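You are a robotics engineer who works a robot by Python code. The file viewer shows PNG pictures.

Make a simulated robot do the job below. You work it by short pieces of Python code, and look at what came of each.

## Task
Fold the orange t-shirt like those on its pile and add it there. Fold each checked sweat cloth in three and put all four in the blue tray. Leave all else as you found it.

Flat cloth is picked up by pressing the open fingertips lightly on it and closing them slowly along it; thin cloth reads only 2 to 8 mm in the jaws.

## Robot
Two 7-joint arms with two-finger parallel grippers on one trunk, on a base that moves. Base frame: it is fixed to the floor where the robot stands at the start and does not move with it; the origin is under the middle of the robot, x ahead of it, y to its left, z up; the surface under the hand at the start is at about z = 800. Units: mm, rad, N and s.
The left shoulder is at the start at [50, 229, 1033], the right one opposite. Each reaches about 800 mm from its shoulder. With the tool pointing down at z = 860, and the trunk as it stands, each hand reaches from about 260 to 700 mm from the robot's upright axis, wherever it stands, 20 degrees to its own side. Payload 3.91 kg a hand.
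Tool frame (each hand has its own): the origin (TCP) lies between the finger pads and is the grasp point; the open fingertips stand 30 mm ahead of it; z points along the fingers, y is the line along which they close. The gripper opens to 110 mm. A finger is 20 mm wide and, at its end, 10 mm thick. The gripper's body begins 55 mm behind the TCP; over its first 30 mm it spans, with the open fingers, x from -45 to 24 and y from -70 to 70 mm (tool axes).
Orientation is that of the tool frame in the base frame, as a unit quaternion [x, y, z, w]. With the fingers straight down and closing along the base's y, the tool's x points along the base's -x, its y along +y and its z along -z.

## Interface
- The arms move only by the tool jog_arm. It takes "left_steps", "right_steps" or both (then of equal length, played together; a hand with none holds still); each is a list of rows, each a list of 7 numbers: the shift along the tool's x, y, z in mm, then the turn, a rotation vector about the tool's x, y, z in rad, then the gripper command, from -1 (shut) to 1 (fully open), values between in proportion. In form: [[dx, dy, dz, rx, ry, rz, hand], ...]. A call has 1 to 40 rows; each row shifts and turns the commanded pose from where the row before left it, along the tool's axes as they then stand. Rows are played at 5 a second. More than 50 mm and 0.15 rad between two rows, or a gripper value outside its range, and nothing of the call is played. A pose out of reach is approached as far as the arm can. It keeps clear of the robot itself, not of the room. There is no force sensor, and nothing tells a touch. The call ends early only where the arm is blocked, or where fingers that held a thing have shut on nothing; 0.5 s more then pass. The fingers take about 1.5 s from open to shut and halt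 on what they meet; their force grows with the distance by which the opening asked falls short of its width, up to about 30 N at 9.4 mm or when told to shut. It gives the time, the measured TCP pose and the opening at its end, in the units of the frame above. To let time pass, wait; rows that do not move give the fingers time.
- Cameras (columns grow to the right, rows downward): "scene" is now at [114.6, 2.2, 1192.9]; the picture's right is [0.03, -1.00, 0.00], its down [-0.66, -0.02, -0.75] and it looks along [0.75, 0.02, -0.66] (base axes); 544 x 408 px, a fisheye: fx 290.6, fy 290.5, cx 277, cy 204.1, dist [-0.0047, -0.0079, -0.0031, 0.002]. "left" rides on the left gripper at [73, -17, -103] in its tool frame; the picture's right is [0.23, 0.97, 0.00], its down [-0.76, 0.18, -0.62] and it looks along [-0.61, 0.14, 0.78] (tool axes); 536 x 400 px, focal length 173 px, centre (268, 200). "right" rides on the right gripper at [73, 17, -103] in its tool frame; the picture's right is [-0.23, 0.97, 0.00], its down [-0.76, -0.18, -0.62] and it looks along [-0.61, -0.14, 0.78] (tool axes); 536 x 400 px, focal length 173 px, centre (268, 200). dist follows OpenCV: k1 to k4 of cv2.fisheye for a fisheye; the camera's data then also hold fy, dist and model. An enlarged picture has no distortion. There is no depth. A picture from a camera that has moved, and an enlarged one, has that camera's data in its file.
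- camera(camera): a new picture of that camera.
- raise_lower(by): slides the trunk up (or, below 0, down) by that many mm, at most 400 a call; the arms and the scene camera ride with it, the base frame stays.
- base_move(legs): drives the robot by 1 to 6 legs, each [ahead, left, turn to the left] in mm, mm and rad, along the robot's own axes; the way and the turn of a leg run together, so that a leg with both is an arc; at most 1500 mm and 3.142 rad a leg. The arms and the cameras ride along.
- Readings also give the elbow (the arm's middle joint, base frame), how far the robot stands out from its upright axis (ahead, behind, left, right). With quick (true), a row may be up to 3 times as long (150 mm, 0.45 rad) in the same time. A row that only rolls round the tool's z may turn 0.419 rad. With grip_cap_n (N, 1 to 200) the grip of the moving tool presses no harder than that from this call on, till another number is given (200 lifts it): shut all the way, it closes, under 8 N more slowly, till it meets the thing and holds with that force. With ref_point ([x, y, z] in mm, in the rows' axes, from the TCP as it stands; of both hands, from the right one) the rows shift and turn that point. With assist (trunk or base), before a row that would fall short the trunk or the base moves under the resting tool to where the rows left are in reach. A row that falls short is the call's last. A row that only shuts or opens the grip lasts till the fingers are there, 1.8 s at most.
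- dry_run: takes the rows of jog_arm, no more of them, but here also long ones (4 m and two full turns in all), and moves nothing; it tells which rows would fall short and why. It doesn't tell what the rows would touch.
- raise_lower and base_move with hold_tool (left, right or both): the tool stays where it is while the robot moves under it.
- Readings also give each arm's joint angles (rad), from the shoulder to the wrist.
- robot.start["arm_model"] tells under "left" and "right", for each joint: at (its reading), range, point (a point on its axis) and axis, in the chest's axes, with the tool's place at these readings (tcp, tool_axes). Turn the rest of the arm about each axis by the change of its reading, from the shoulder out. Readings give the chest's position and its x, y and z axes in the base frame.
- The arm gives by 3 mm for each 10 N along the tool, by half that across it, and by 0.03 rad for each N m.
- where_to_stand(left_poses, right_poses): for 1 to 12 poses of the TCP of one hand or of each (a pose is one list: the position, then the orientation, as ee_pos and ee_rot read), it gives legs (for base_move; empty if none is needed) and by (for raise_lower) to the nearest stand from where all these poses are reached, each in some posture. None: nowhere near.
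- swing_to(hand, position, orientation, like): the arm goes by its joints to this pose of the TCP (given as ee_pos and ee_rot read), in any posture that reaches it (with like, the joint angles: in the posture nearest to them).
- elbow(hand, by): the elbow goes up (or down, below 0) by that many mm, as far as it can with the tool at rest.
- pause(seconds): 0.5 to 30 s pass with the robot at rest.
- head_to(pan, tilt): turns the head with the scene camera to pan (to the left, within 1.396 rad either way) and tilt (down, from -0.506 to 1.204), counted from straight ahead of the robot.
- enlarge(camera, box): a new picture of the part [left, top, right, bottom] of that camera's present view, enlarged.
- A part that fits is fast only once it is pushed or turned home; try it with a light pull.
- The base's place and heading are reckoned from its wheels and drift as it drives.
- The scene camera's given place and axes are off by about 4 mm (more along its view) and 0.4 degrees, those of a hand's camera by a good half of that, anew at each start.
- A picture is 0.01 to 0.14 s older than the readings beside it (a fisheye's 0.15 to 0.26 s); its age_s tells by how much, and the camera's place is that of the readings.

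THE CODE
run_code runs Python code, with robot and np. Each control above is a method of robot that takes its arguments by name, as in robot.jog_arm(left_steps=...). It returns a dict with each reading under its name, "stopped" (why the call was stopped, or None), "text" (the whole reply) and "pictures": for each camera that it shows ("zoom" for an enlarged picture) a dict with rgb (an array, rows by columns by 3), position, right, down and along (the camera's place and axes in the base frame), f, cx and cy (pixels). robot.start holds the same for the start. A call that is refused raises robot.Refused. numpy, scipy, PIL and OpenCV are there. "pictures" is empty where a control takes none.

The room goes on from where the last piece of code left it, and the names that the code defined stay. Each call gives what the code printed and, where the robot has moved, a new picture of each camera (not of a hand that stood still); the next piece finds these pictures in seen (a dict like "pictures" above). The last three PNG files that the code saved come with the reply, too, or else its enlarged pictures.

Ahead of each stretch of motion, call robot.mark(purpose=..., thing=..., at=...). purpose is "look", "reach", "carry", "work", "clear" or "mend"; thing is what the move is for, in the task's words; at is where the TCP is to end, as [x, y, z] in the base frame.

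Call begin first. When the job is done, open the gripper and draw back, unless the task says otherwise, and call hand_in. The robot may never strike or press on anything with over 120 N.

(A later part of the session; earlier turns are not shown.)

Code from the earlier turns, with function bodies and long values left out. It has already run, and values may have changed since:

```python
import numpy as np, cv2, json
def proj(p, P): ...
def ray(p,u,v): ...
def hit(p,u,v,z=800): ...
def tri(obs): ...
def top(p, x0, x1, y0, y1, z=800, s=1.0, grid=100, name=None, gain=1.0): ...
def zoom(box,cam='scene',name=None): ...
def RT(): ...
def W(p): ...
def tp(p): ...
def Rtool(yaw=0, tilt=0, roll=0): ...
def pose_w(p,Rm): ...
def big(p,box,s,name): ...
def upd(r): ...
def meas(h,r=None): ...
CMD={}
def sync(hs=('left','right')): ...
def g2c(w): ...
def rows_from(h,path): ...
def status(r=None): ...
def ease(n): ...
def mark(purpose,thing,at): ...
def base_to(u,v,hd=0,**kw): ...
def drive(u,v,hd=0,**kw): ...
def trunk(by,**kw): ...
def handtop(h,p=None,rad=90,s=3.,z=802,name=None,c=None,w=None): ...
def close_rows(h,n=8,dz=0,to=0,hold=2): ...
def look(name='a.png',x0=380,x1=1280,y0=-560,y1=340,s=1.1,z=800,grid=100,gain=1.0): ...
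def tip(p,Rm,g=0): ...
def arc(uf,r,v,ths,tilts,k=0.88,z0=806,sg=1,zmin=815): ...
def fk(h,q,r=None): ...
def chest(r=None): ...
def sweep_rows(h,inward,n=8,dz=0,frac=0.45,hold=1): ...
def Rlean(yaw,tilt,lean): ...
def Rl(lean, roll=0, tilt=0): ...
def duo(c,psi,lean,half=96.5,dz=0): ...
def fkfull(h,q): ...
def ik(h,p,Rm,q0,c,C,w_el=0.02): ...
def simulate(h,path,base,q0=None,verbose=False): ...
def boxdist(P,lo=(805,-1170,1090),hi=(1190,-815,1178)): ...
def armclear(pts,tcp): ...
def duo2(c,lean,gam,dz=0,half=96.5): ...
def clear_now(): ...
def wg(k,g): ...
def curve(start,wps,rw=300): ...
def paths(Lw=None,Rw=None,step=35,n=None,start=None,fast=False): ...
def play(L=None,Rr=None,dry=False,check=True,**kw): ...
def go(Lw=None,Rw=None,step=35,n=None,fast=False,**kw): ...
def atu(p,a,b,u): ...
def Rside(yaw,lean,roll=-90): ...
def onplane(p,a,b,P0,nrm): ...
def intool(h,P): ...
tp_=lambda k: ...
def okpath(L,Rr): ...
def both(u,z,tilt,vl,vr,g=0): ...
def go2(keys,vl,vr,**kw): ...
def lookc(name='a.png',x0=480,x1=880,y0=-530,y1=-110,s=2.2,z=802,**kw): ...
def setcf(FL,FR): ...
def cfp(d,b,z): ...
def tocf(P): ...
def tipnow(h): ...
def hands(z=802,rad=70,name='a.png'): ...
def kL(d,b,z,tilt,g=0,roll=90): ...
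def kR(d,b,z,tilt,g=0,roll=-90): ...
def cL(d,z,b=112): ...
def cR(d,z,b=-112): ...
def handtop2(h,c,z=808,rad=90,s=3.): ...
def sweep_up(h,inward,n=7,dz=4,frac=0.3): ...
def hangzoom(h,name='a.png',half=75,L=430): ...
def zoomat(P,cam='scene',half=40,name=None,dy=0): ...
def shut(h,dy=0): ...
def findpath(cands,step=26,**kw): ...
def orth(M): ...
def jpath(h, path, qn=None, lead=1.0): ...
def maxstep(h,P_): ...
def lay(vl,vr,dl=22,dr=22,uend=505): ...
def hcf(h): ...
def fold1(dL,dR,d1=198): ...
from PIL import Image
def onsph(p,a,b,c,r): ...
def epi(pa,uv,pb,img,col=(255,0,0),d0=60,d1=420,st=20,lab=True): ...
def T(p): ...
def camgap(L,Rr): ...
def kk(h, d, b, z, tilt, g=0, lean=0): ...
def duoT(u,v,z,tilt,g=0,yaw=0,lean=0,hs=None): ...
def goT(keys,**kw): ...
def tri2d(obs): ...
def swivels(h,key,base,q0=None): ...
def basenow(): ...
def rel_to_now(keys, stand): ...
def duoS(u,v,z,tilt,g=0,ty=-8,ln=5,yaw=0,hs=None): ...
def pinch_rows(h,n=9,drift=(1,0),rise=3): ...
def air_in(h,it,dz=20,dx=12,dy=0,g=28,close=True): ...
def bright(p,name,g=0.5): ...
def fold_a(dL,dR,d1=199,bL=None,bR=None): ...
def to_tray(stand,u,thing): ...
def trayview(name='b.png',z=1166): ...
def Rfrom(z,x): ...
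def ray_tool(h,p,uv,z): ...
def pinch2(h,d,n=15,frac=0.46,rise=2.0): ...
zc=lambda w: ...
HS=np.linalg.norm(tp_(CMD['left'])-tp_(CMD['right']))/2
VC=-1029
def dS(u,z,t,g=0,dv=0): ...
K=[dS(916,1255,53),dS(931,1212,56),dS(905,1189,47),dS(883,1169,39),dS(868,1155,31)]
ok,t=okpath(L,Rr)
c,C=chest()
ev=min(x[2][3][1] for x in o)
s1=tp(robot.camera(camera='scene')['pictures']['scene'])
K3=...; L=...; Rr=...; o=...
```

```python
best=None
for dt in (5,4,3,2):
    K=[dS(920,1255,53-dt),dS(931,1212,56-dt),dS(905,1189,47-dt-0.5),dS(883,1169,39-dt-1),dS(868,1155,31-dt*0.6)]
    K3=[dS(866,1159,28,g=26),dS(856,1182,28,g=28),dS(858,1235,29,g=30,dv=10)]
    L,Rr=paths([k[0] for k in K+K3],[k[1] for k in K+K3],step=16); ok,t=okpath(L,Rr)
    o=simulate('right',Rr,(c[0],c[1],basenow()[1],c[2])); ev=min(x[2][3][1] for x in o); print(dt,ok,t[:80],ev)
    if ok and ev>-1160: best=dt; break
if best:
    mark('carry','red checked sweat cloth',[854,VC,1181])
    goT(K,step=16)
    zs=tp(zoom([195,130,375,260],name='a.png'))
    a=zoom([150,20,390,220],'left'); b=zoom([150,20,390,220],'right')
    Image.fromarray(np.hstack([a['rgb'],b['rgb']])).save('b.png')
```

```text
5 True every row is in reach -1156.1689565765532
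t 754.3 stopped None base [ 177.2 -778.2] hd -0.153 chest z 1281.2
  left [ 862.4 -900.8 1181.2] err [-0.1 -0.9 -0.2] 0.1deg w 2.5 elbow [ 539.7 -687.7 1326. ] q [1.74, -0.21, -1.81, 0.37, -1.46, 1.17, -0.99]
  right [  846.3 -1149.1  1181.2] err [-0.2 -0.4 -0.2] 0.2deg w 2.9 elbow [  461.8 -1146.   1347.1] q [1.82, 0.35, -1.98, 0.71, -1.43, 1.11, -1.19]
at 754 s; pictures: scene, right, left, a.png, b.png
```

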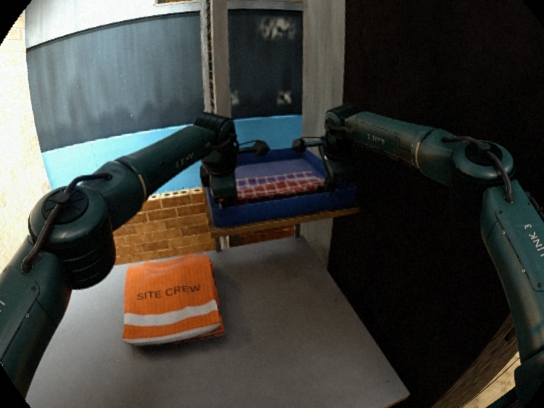

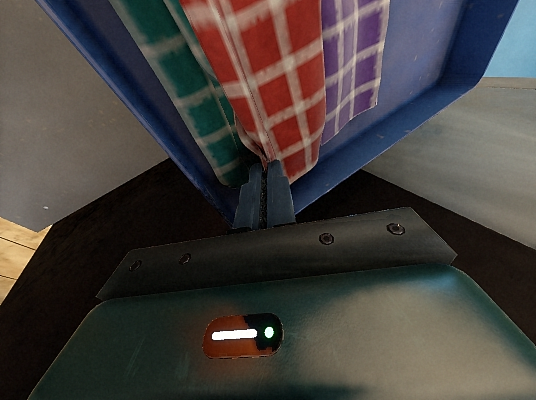

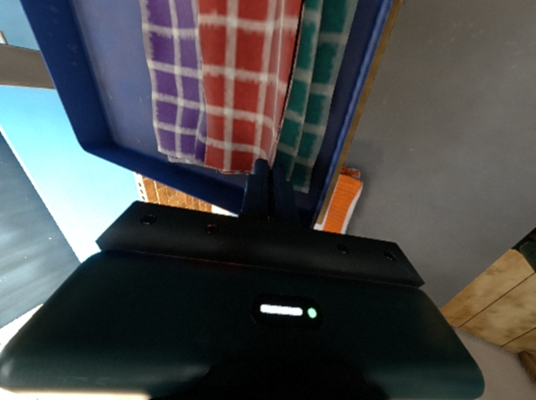

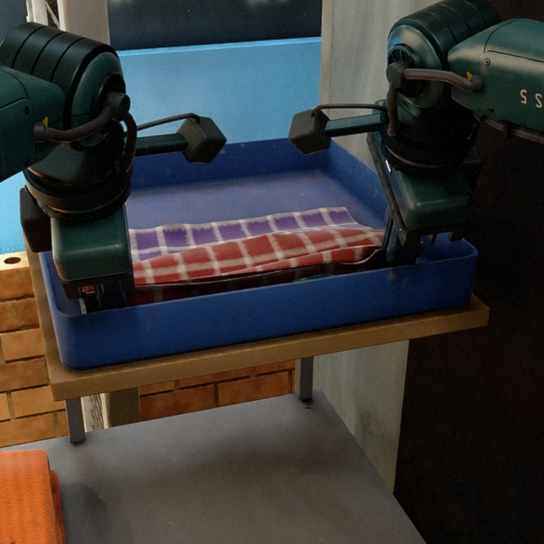

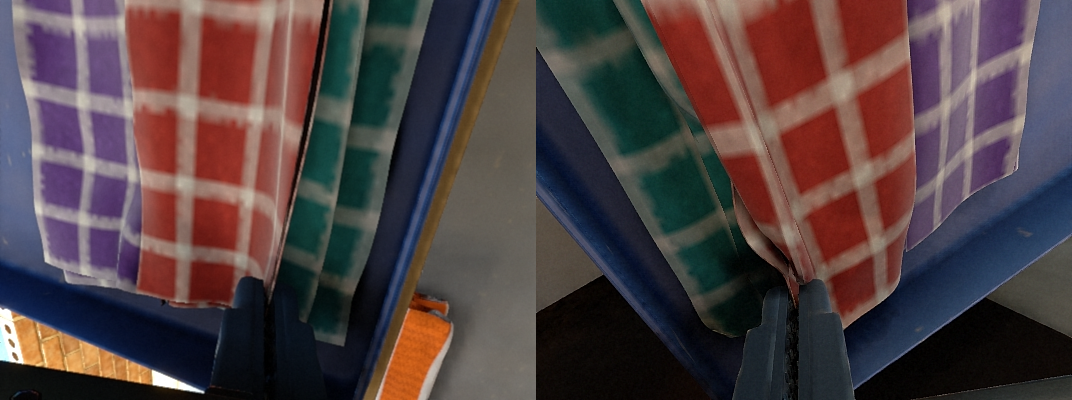

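```python
al=tp(a); ar=tp(b)
pl_=tp(robot.camera(camera='left')['pictures']['left']); pr_=tp(robot.camera(camera='right')['pictures']['right'])
A_=top(al,800,1060,-1000,-850,z=1146,s=3,grid=20,gain=1.4); B_=top(ar,800,1060,-1200,-1050,z=1146,s=3,grid=20,gain=1.4)
Image.fromarray(np.hstack([A_,B_])).save('b.png')
z1=tp(zoom([270,160,345,215])); bright(z1,'a.png',0.55)
z2=tp(zoom([220,160,295,215])); bright(z2,'c.png',0.55)
print(tipnow('left'),tipnow('right'))
```

```text
[ 876.  -905.5 1154.8] [  859.8 -1153.8  1154.8]
at 754 s; pictures: b.png, a.png, c.png
```

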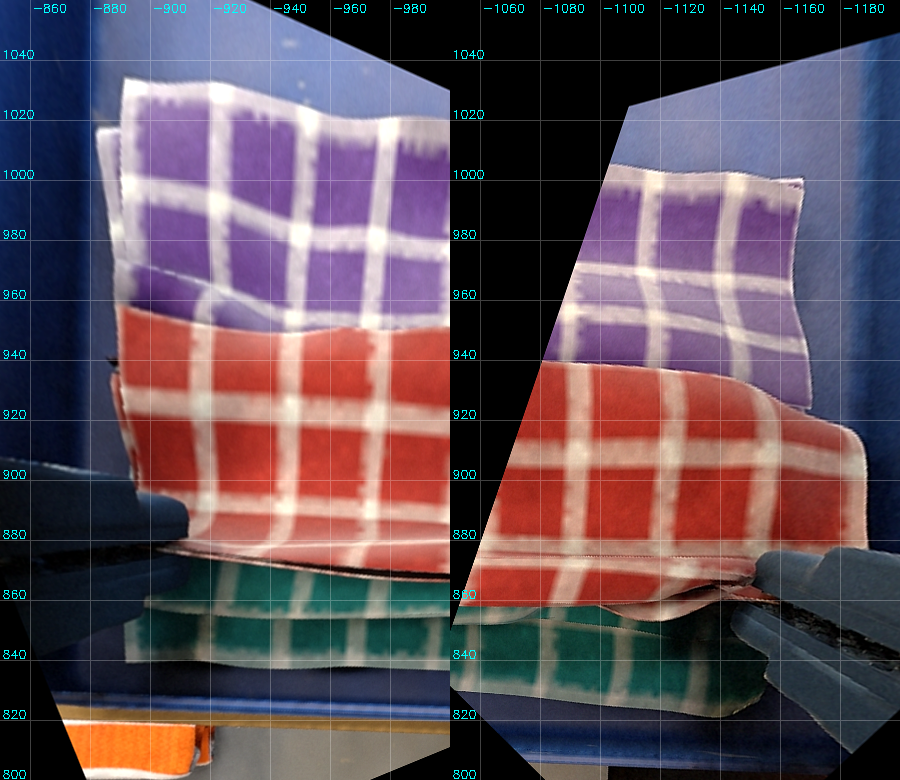

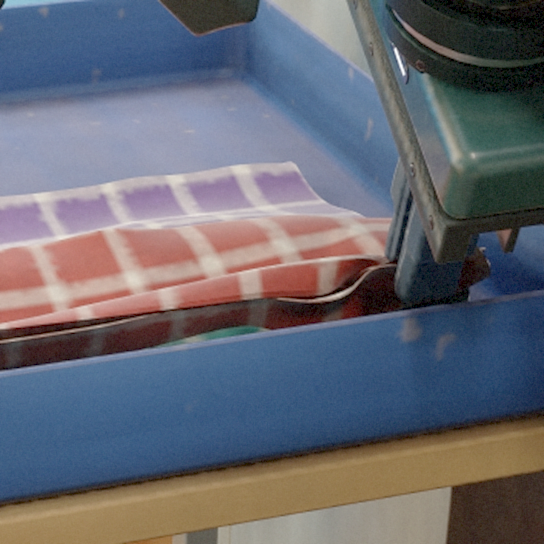

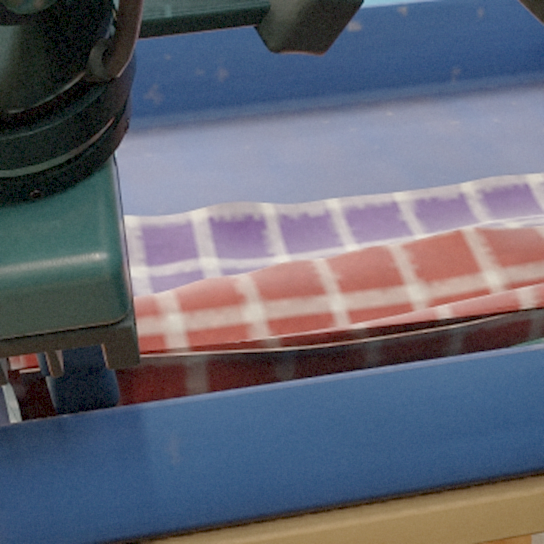

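```python
mark('clear','red checked sweat cloth',[843,VC+10,1261])
goT([dS(864,1159,28,g=26)],n=4,quiet=True)
goT([dS(854,1182,28,g=28),dS(858,1235,29,g=30,dv=10)],step=16)
zs=tp(zoom([195,130,375,260],name='a.png'))
pl_=tp(robot.camera(camera='left')['pictures']['left']); pr_=tp(robot.camera(camera='right')['pictures']['right'])
trayview(z=1142)
a=zoom([130,0,400,210],'left'); b=zoom([130,0,400,210],'right')
Image.fromarray((255*(np.hstack([a['rgb'],b['rgb']])/255.)**0.7).astype(np.uint8)).save('c.png')
```

```text
t 757.3 stopped None base [ 177.2 -778.2] hd -0.153 chest z 1281.2
  left [ 852.1 -890.8 1260.8] err [-0.  -0.9 -0.3] 0.3deg w 28.8 elbow [ 535.  -675.5 1367. ] q [1.87, -0.17, -1.76, 0.41, -1.43, 1.28, -0.99]
  right [  835.7 -1138.7  1261. ] err [-0.4 -0.1 -0.1] 0.0deg w 28.9 elbow [  451.5 -1142.   1384. ] q [1.95, 0.35, -1.94, 0.72, -1.42, 1.24, -1.19]
at 757 s; pictures: scene, right, left, a.png, b.png, c.png
```

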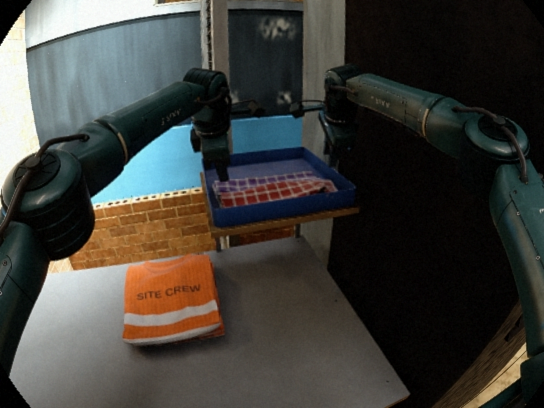

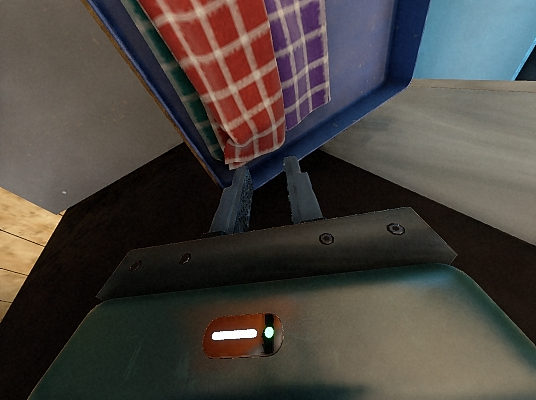

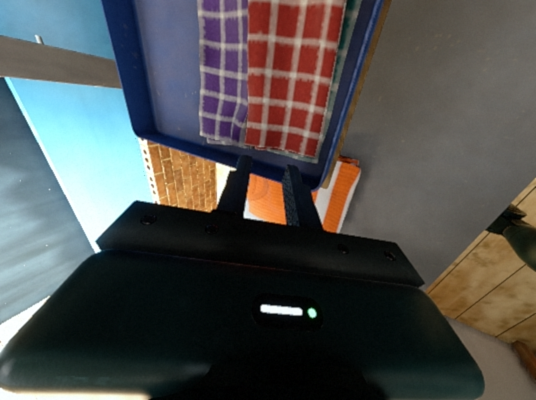

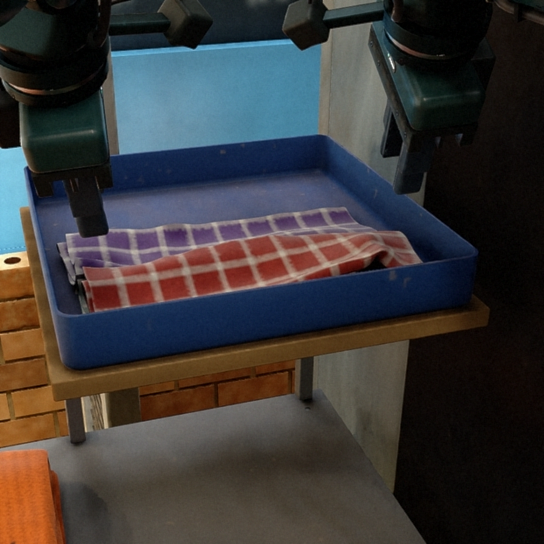

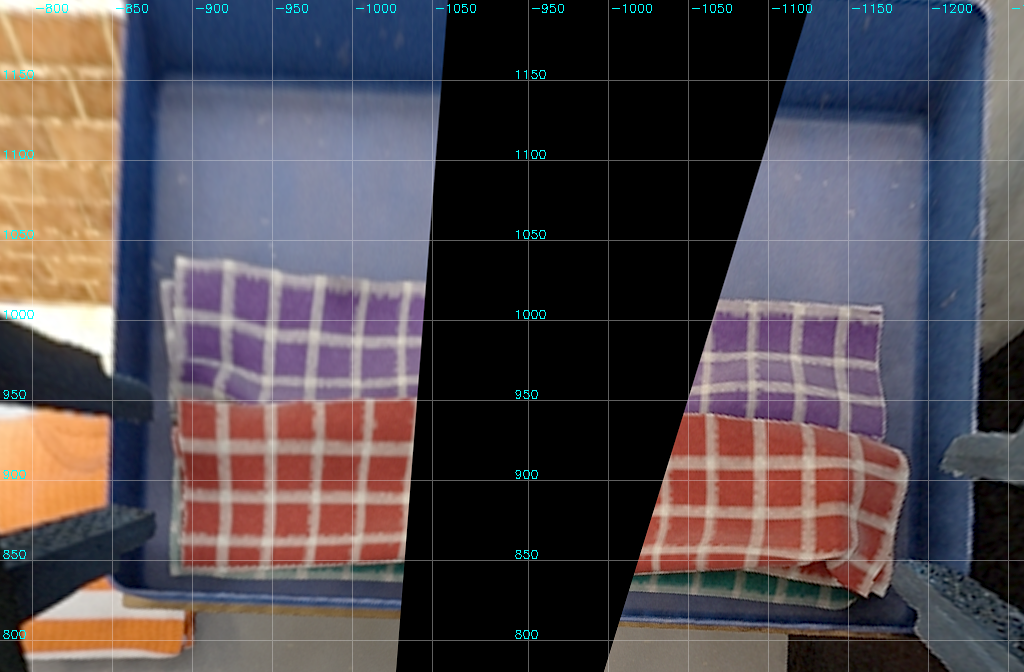

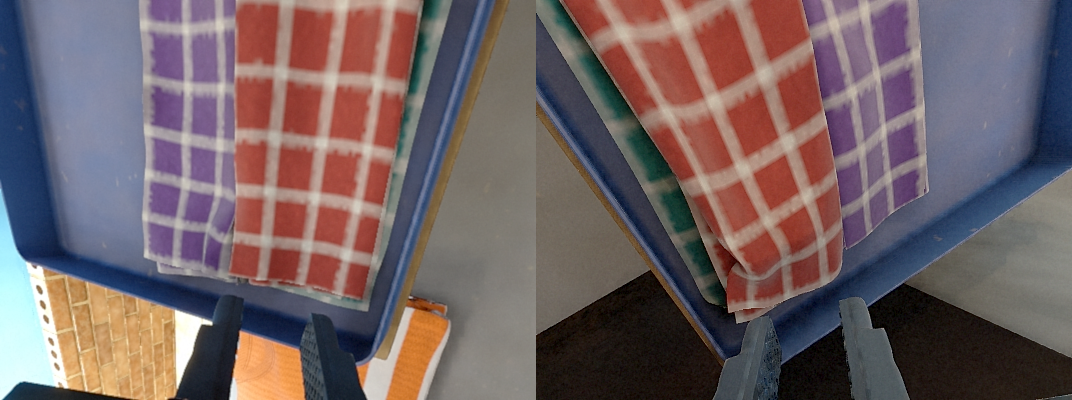

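```python
z1=tp(zoom([275,160,350,215])); bright(z1,'a.png',0.6)
h1=tp(zoom([180,60,310,180],'right')); bright(h1,'b.png',0.7)
zz=tp(zoom([110,240,240,360],name='c.png'))
```

```text
at 757 s; pictures: a.png, b.png, c.png
```

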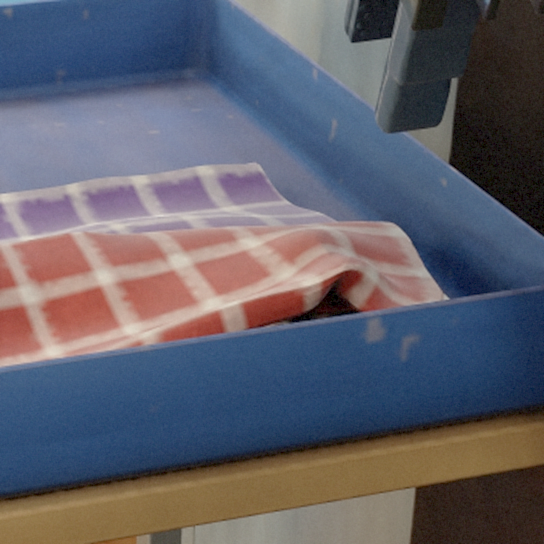

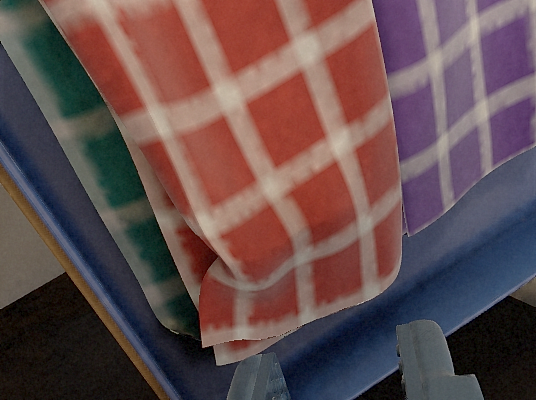

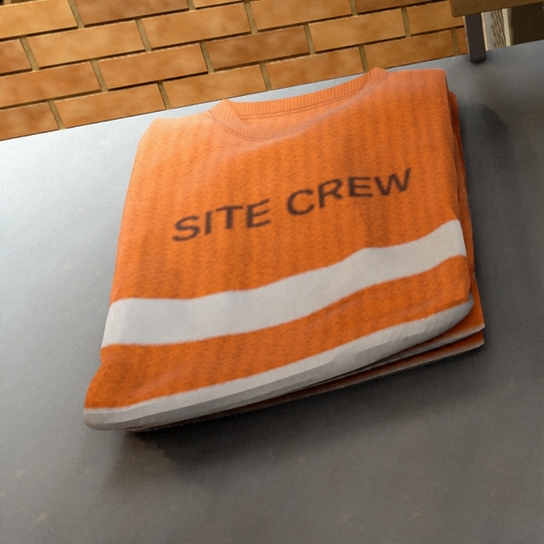

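```python
for n_,a_,b_ in (('kink',(345,258),(243,283)),('x1',(287,272),(205,222)),('x2',(246,237),(268,192)),('x3',(170,272),(228,97)),('x4',(205,308),(147,130)),('x5',(420,270),(305,315)),('purpleFR',(259,164),(536,145))):
    X,e=tri([(z1,*a_),(h1,*b_)]); print(n_,X.round(),np.round(e[0],1))
im=np.ascontiguousarray((255*(z1['rgb']/255.)**0.6).astype(np.uint8))
for uv,col in (((243,283),(0,255,0)),((205,222),(0,255,255)),((268,192),(255,255,0)),((345,138),(255,0,255)),((228,97),(0,0,255)),((305,315),(255,255,255)),((305,50),(0,0,0))):
    for z in (1130,1140,1150,1160,1170):
        q=proj(z1,hit(h1,*uv,z=z)); cv2.circle(im,(int(q[0]),int(q[1])),3 if z==1150 else 2,col,-1)
Image.fromarray(im).resize((1088,1088),Image.LANCZOS).crop((0,300,1088,800)).save('a.png')
# rim corner as a reference
print(hit(z1,544,287,z=1166),hit(pr_,226,189,z=1166))
```

```text
kink [  850. -1133.  1168.] 4.5
x1 [  850. -1111.  1166.] 4.5
x2 [  872. -1109.  1171.] 7.6
x3 [  878. -1084.  1157.] 8.3
x4 [  851. -1083.  1156.] 6.0
x5 [  869. -1171.  1149.] 1.3
purpleFR [ 1004. -1172.  1137.] 2.0
[  810.6 -1181.7  1166. ] [  809.2 -1178.3  1166. ]
at 757 s; pictures: a.png
```

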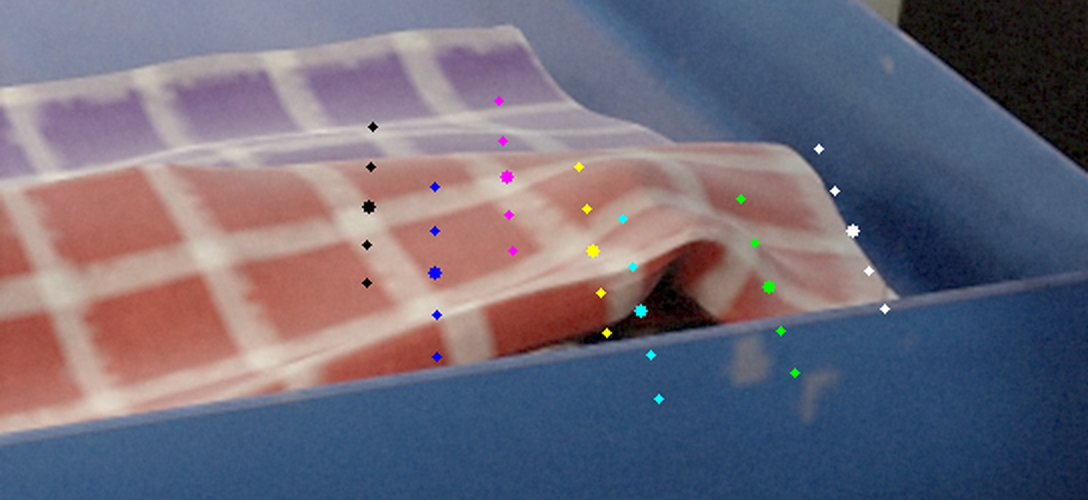

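```python
mark('clear','blue tray',[700,-560,1230])
drive(140,-560,0)
tL=tp_(CMD['left']); tR=tp_(CMD['right']); print(tL,tR)
La=[tip([690,-400,1190],Rtool(0,28,90),110)]; Ra=[tip([690,-710,1190],Rtool(0,28,-90),110)]
L,Rr=paths(La,Ra,step=26); ok,t=okpath(L,Rr); c,C=chest()
oR=simulate('right',Rr,(c[0],c[1],basenow()[1],c[2])); oL=simulate('left',L,(c[0],c[1],basenow()[1],c[2]))
print(ok,t,min(x[2][3][1] for x in oR),max(x[2][3][1] for x in oL),camgap(L,Rr))
if ok and min(x[2][3][1] for x in oR)>-1130: play(L,Rr)
s1=tp(robot.camera(camera='scene')['pictures']['scene'])
zt=zoomat([930,-1030,1140],half=75,name='a.png'); zp=zoomat([950,-690,850],half=75,name='b.png')
```

```text
t 759.9 stopped None base [ 138.1 -566.2] hd -0.009 chest z 1281.3
  left [ 824.6 -576.3 1260.4] err [0. 0. 0.] 0.0deg w 28.8 elbow [ 480.6 -404.  1368.9] q [1.88, -0.15, -1.77, 0.45, -1.44, 1.27, -0.97]
  right [ 844.1 -824.8 1260.6] err [0. 0. 0.] 0.0deg w 28.9 elbow [ 464.1 -882.7 1384. ] q [1.95, 0.35, -1.94, 0.72, -1.42, 1.24, -1.19]
[ 839.2 -579.1 1234.3] [ 858.6 -827.6 1234.5]
True every row is in reach -953.5228856573171 -154.53468362741626 [110. 178. 181.]
t 762.4 stopped None base [ 138.1 -565.7] hd -0.009 chest z 1280.1
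  left [ 675.4 -399.1 1216.4] err [-0.6  0.9 -0.1] 0.2deg w 109.6 elbow [ 413.3 -153.6 1401.1] q [2.1, 0.69, -1.93, 1.78, -1.61, 1.25, -0.46]
  right [ 675.1 -709.3 1217.1] err [-0.9  0.7  0.6] 0.4deg w 109.6 elbow [ 412.9 -952.4 1418.9] q [2.15, 0.59, -1.99, 1.75, -1.56, 1.19, -0.44]
at 762 s; pictures: scene, right, left, a.png, b.png
```

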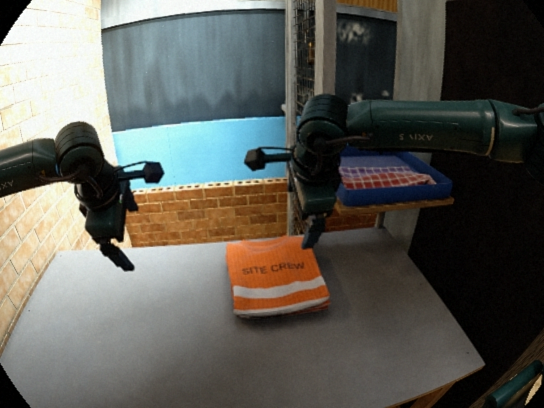

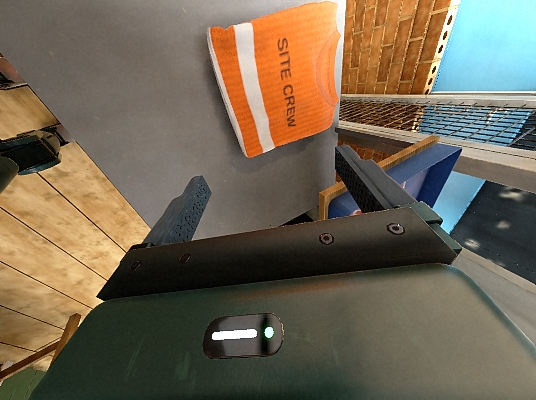

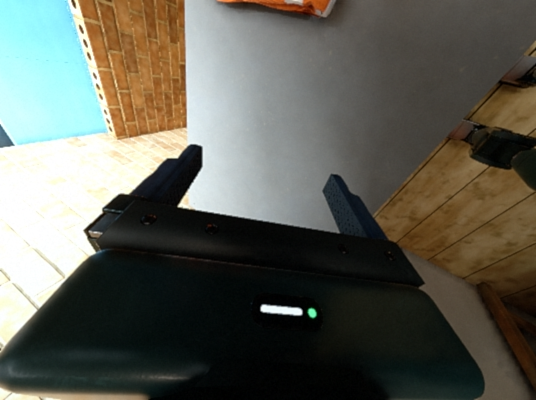

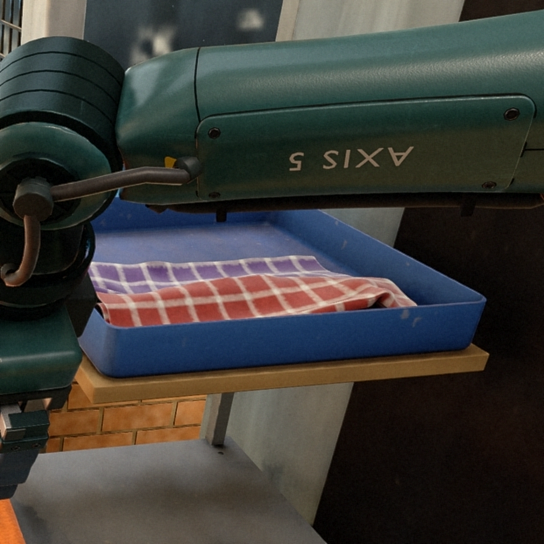

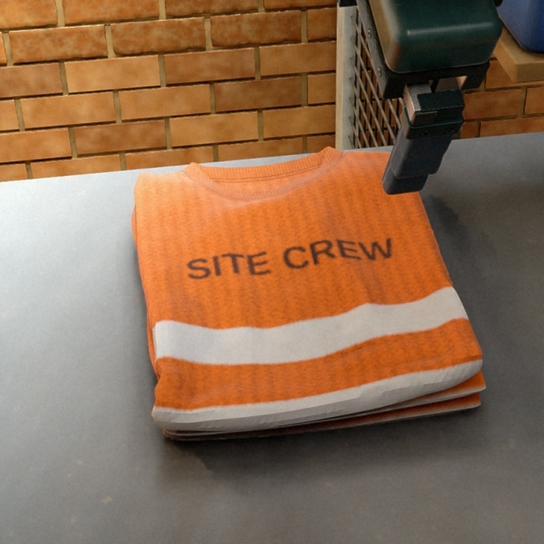

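Request:
hand_in()

```text
Handed in.
```

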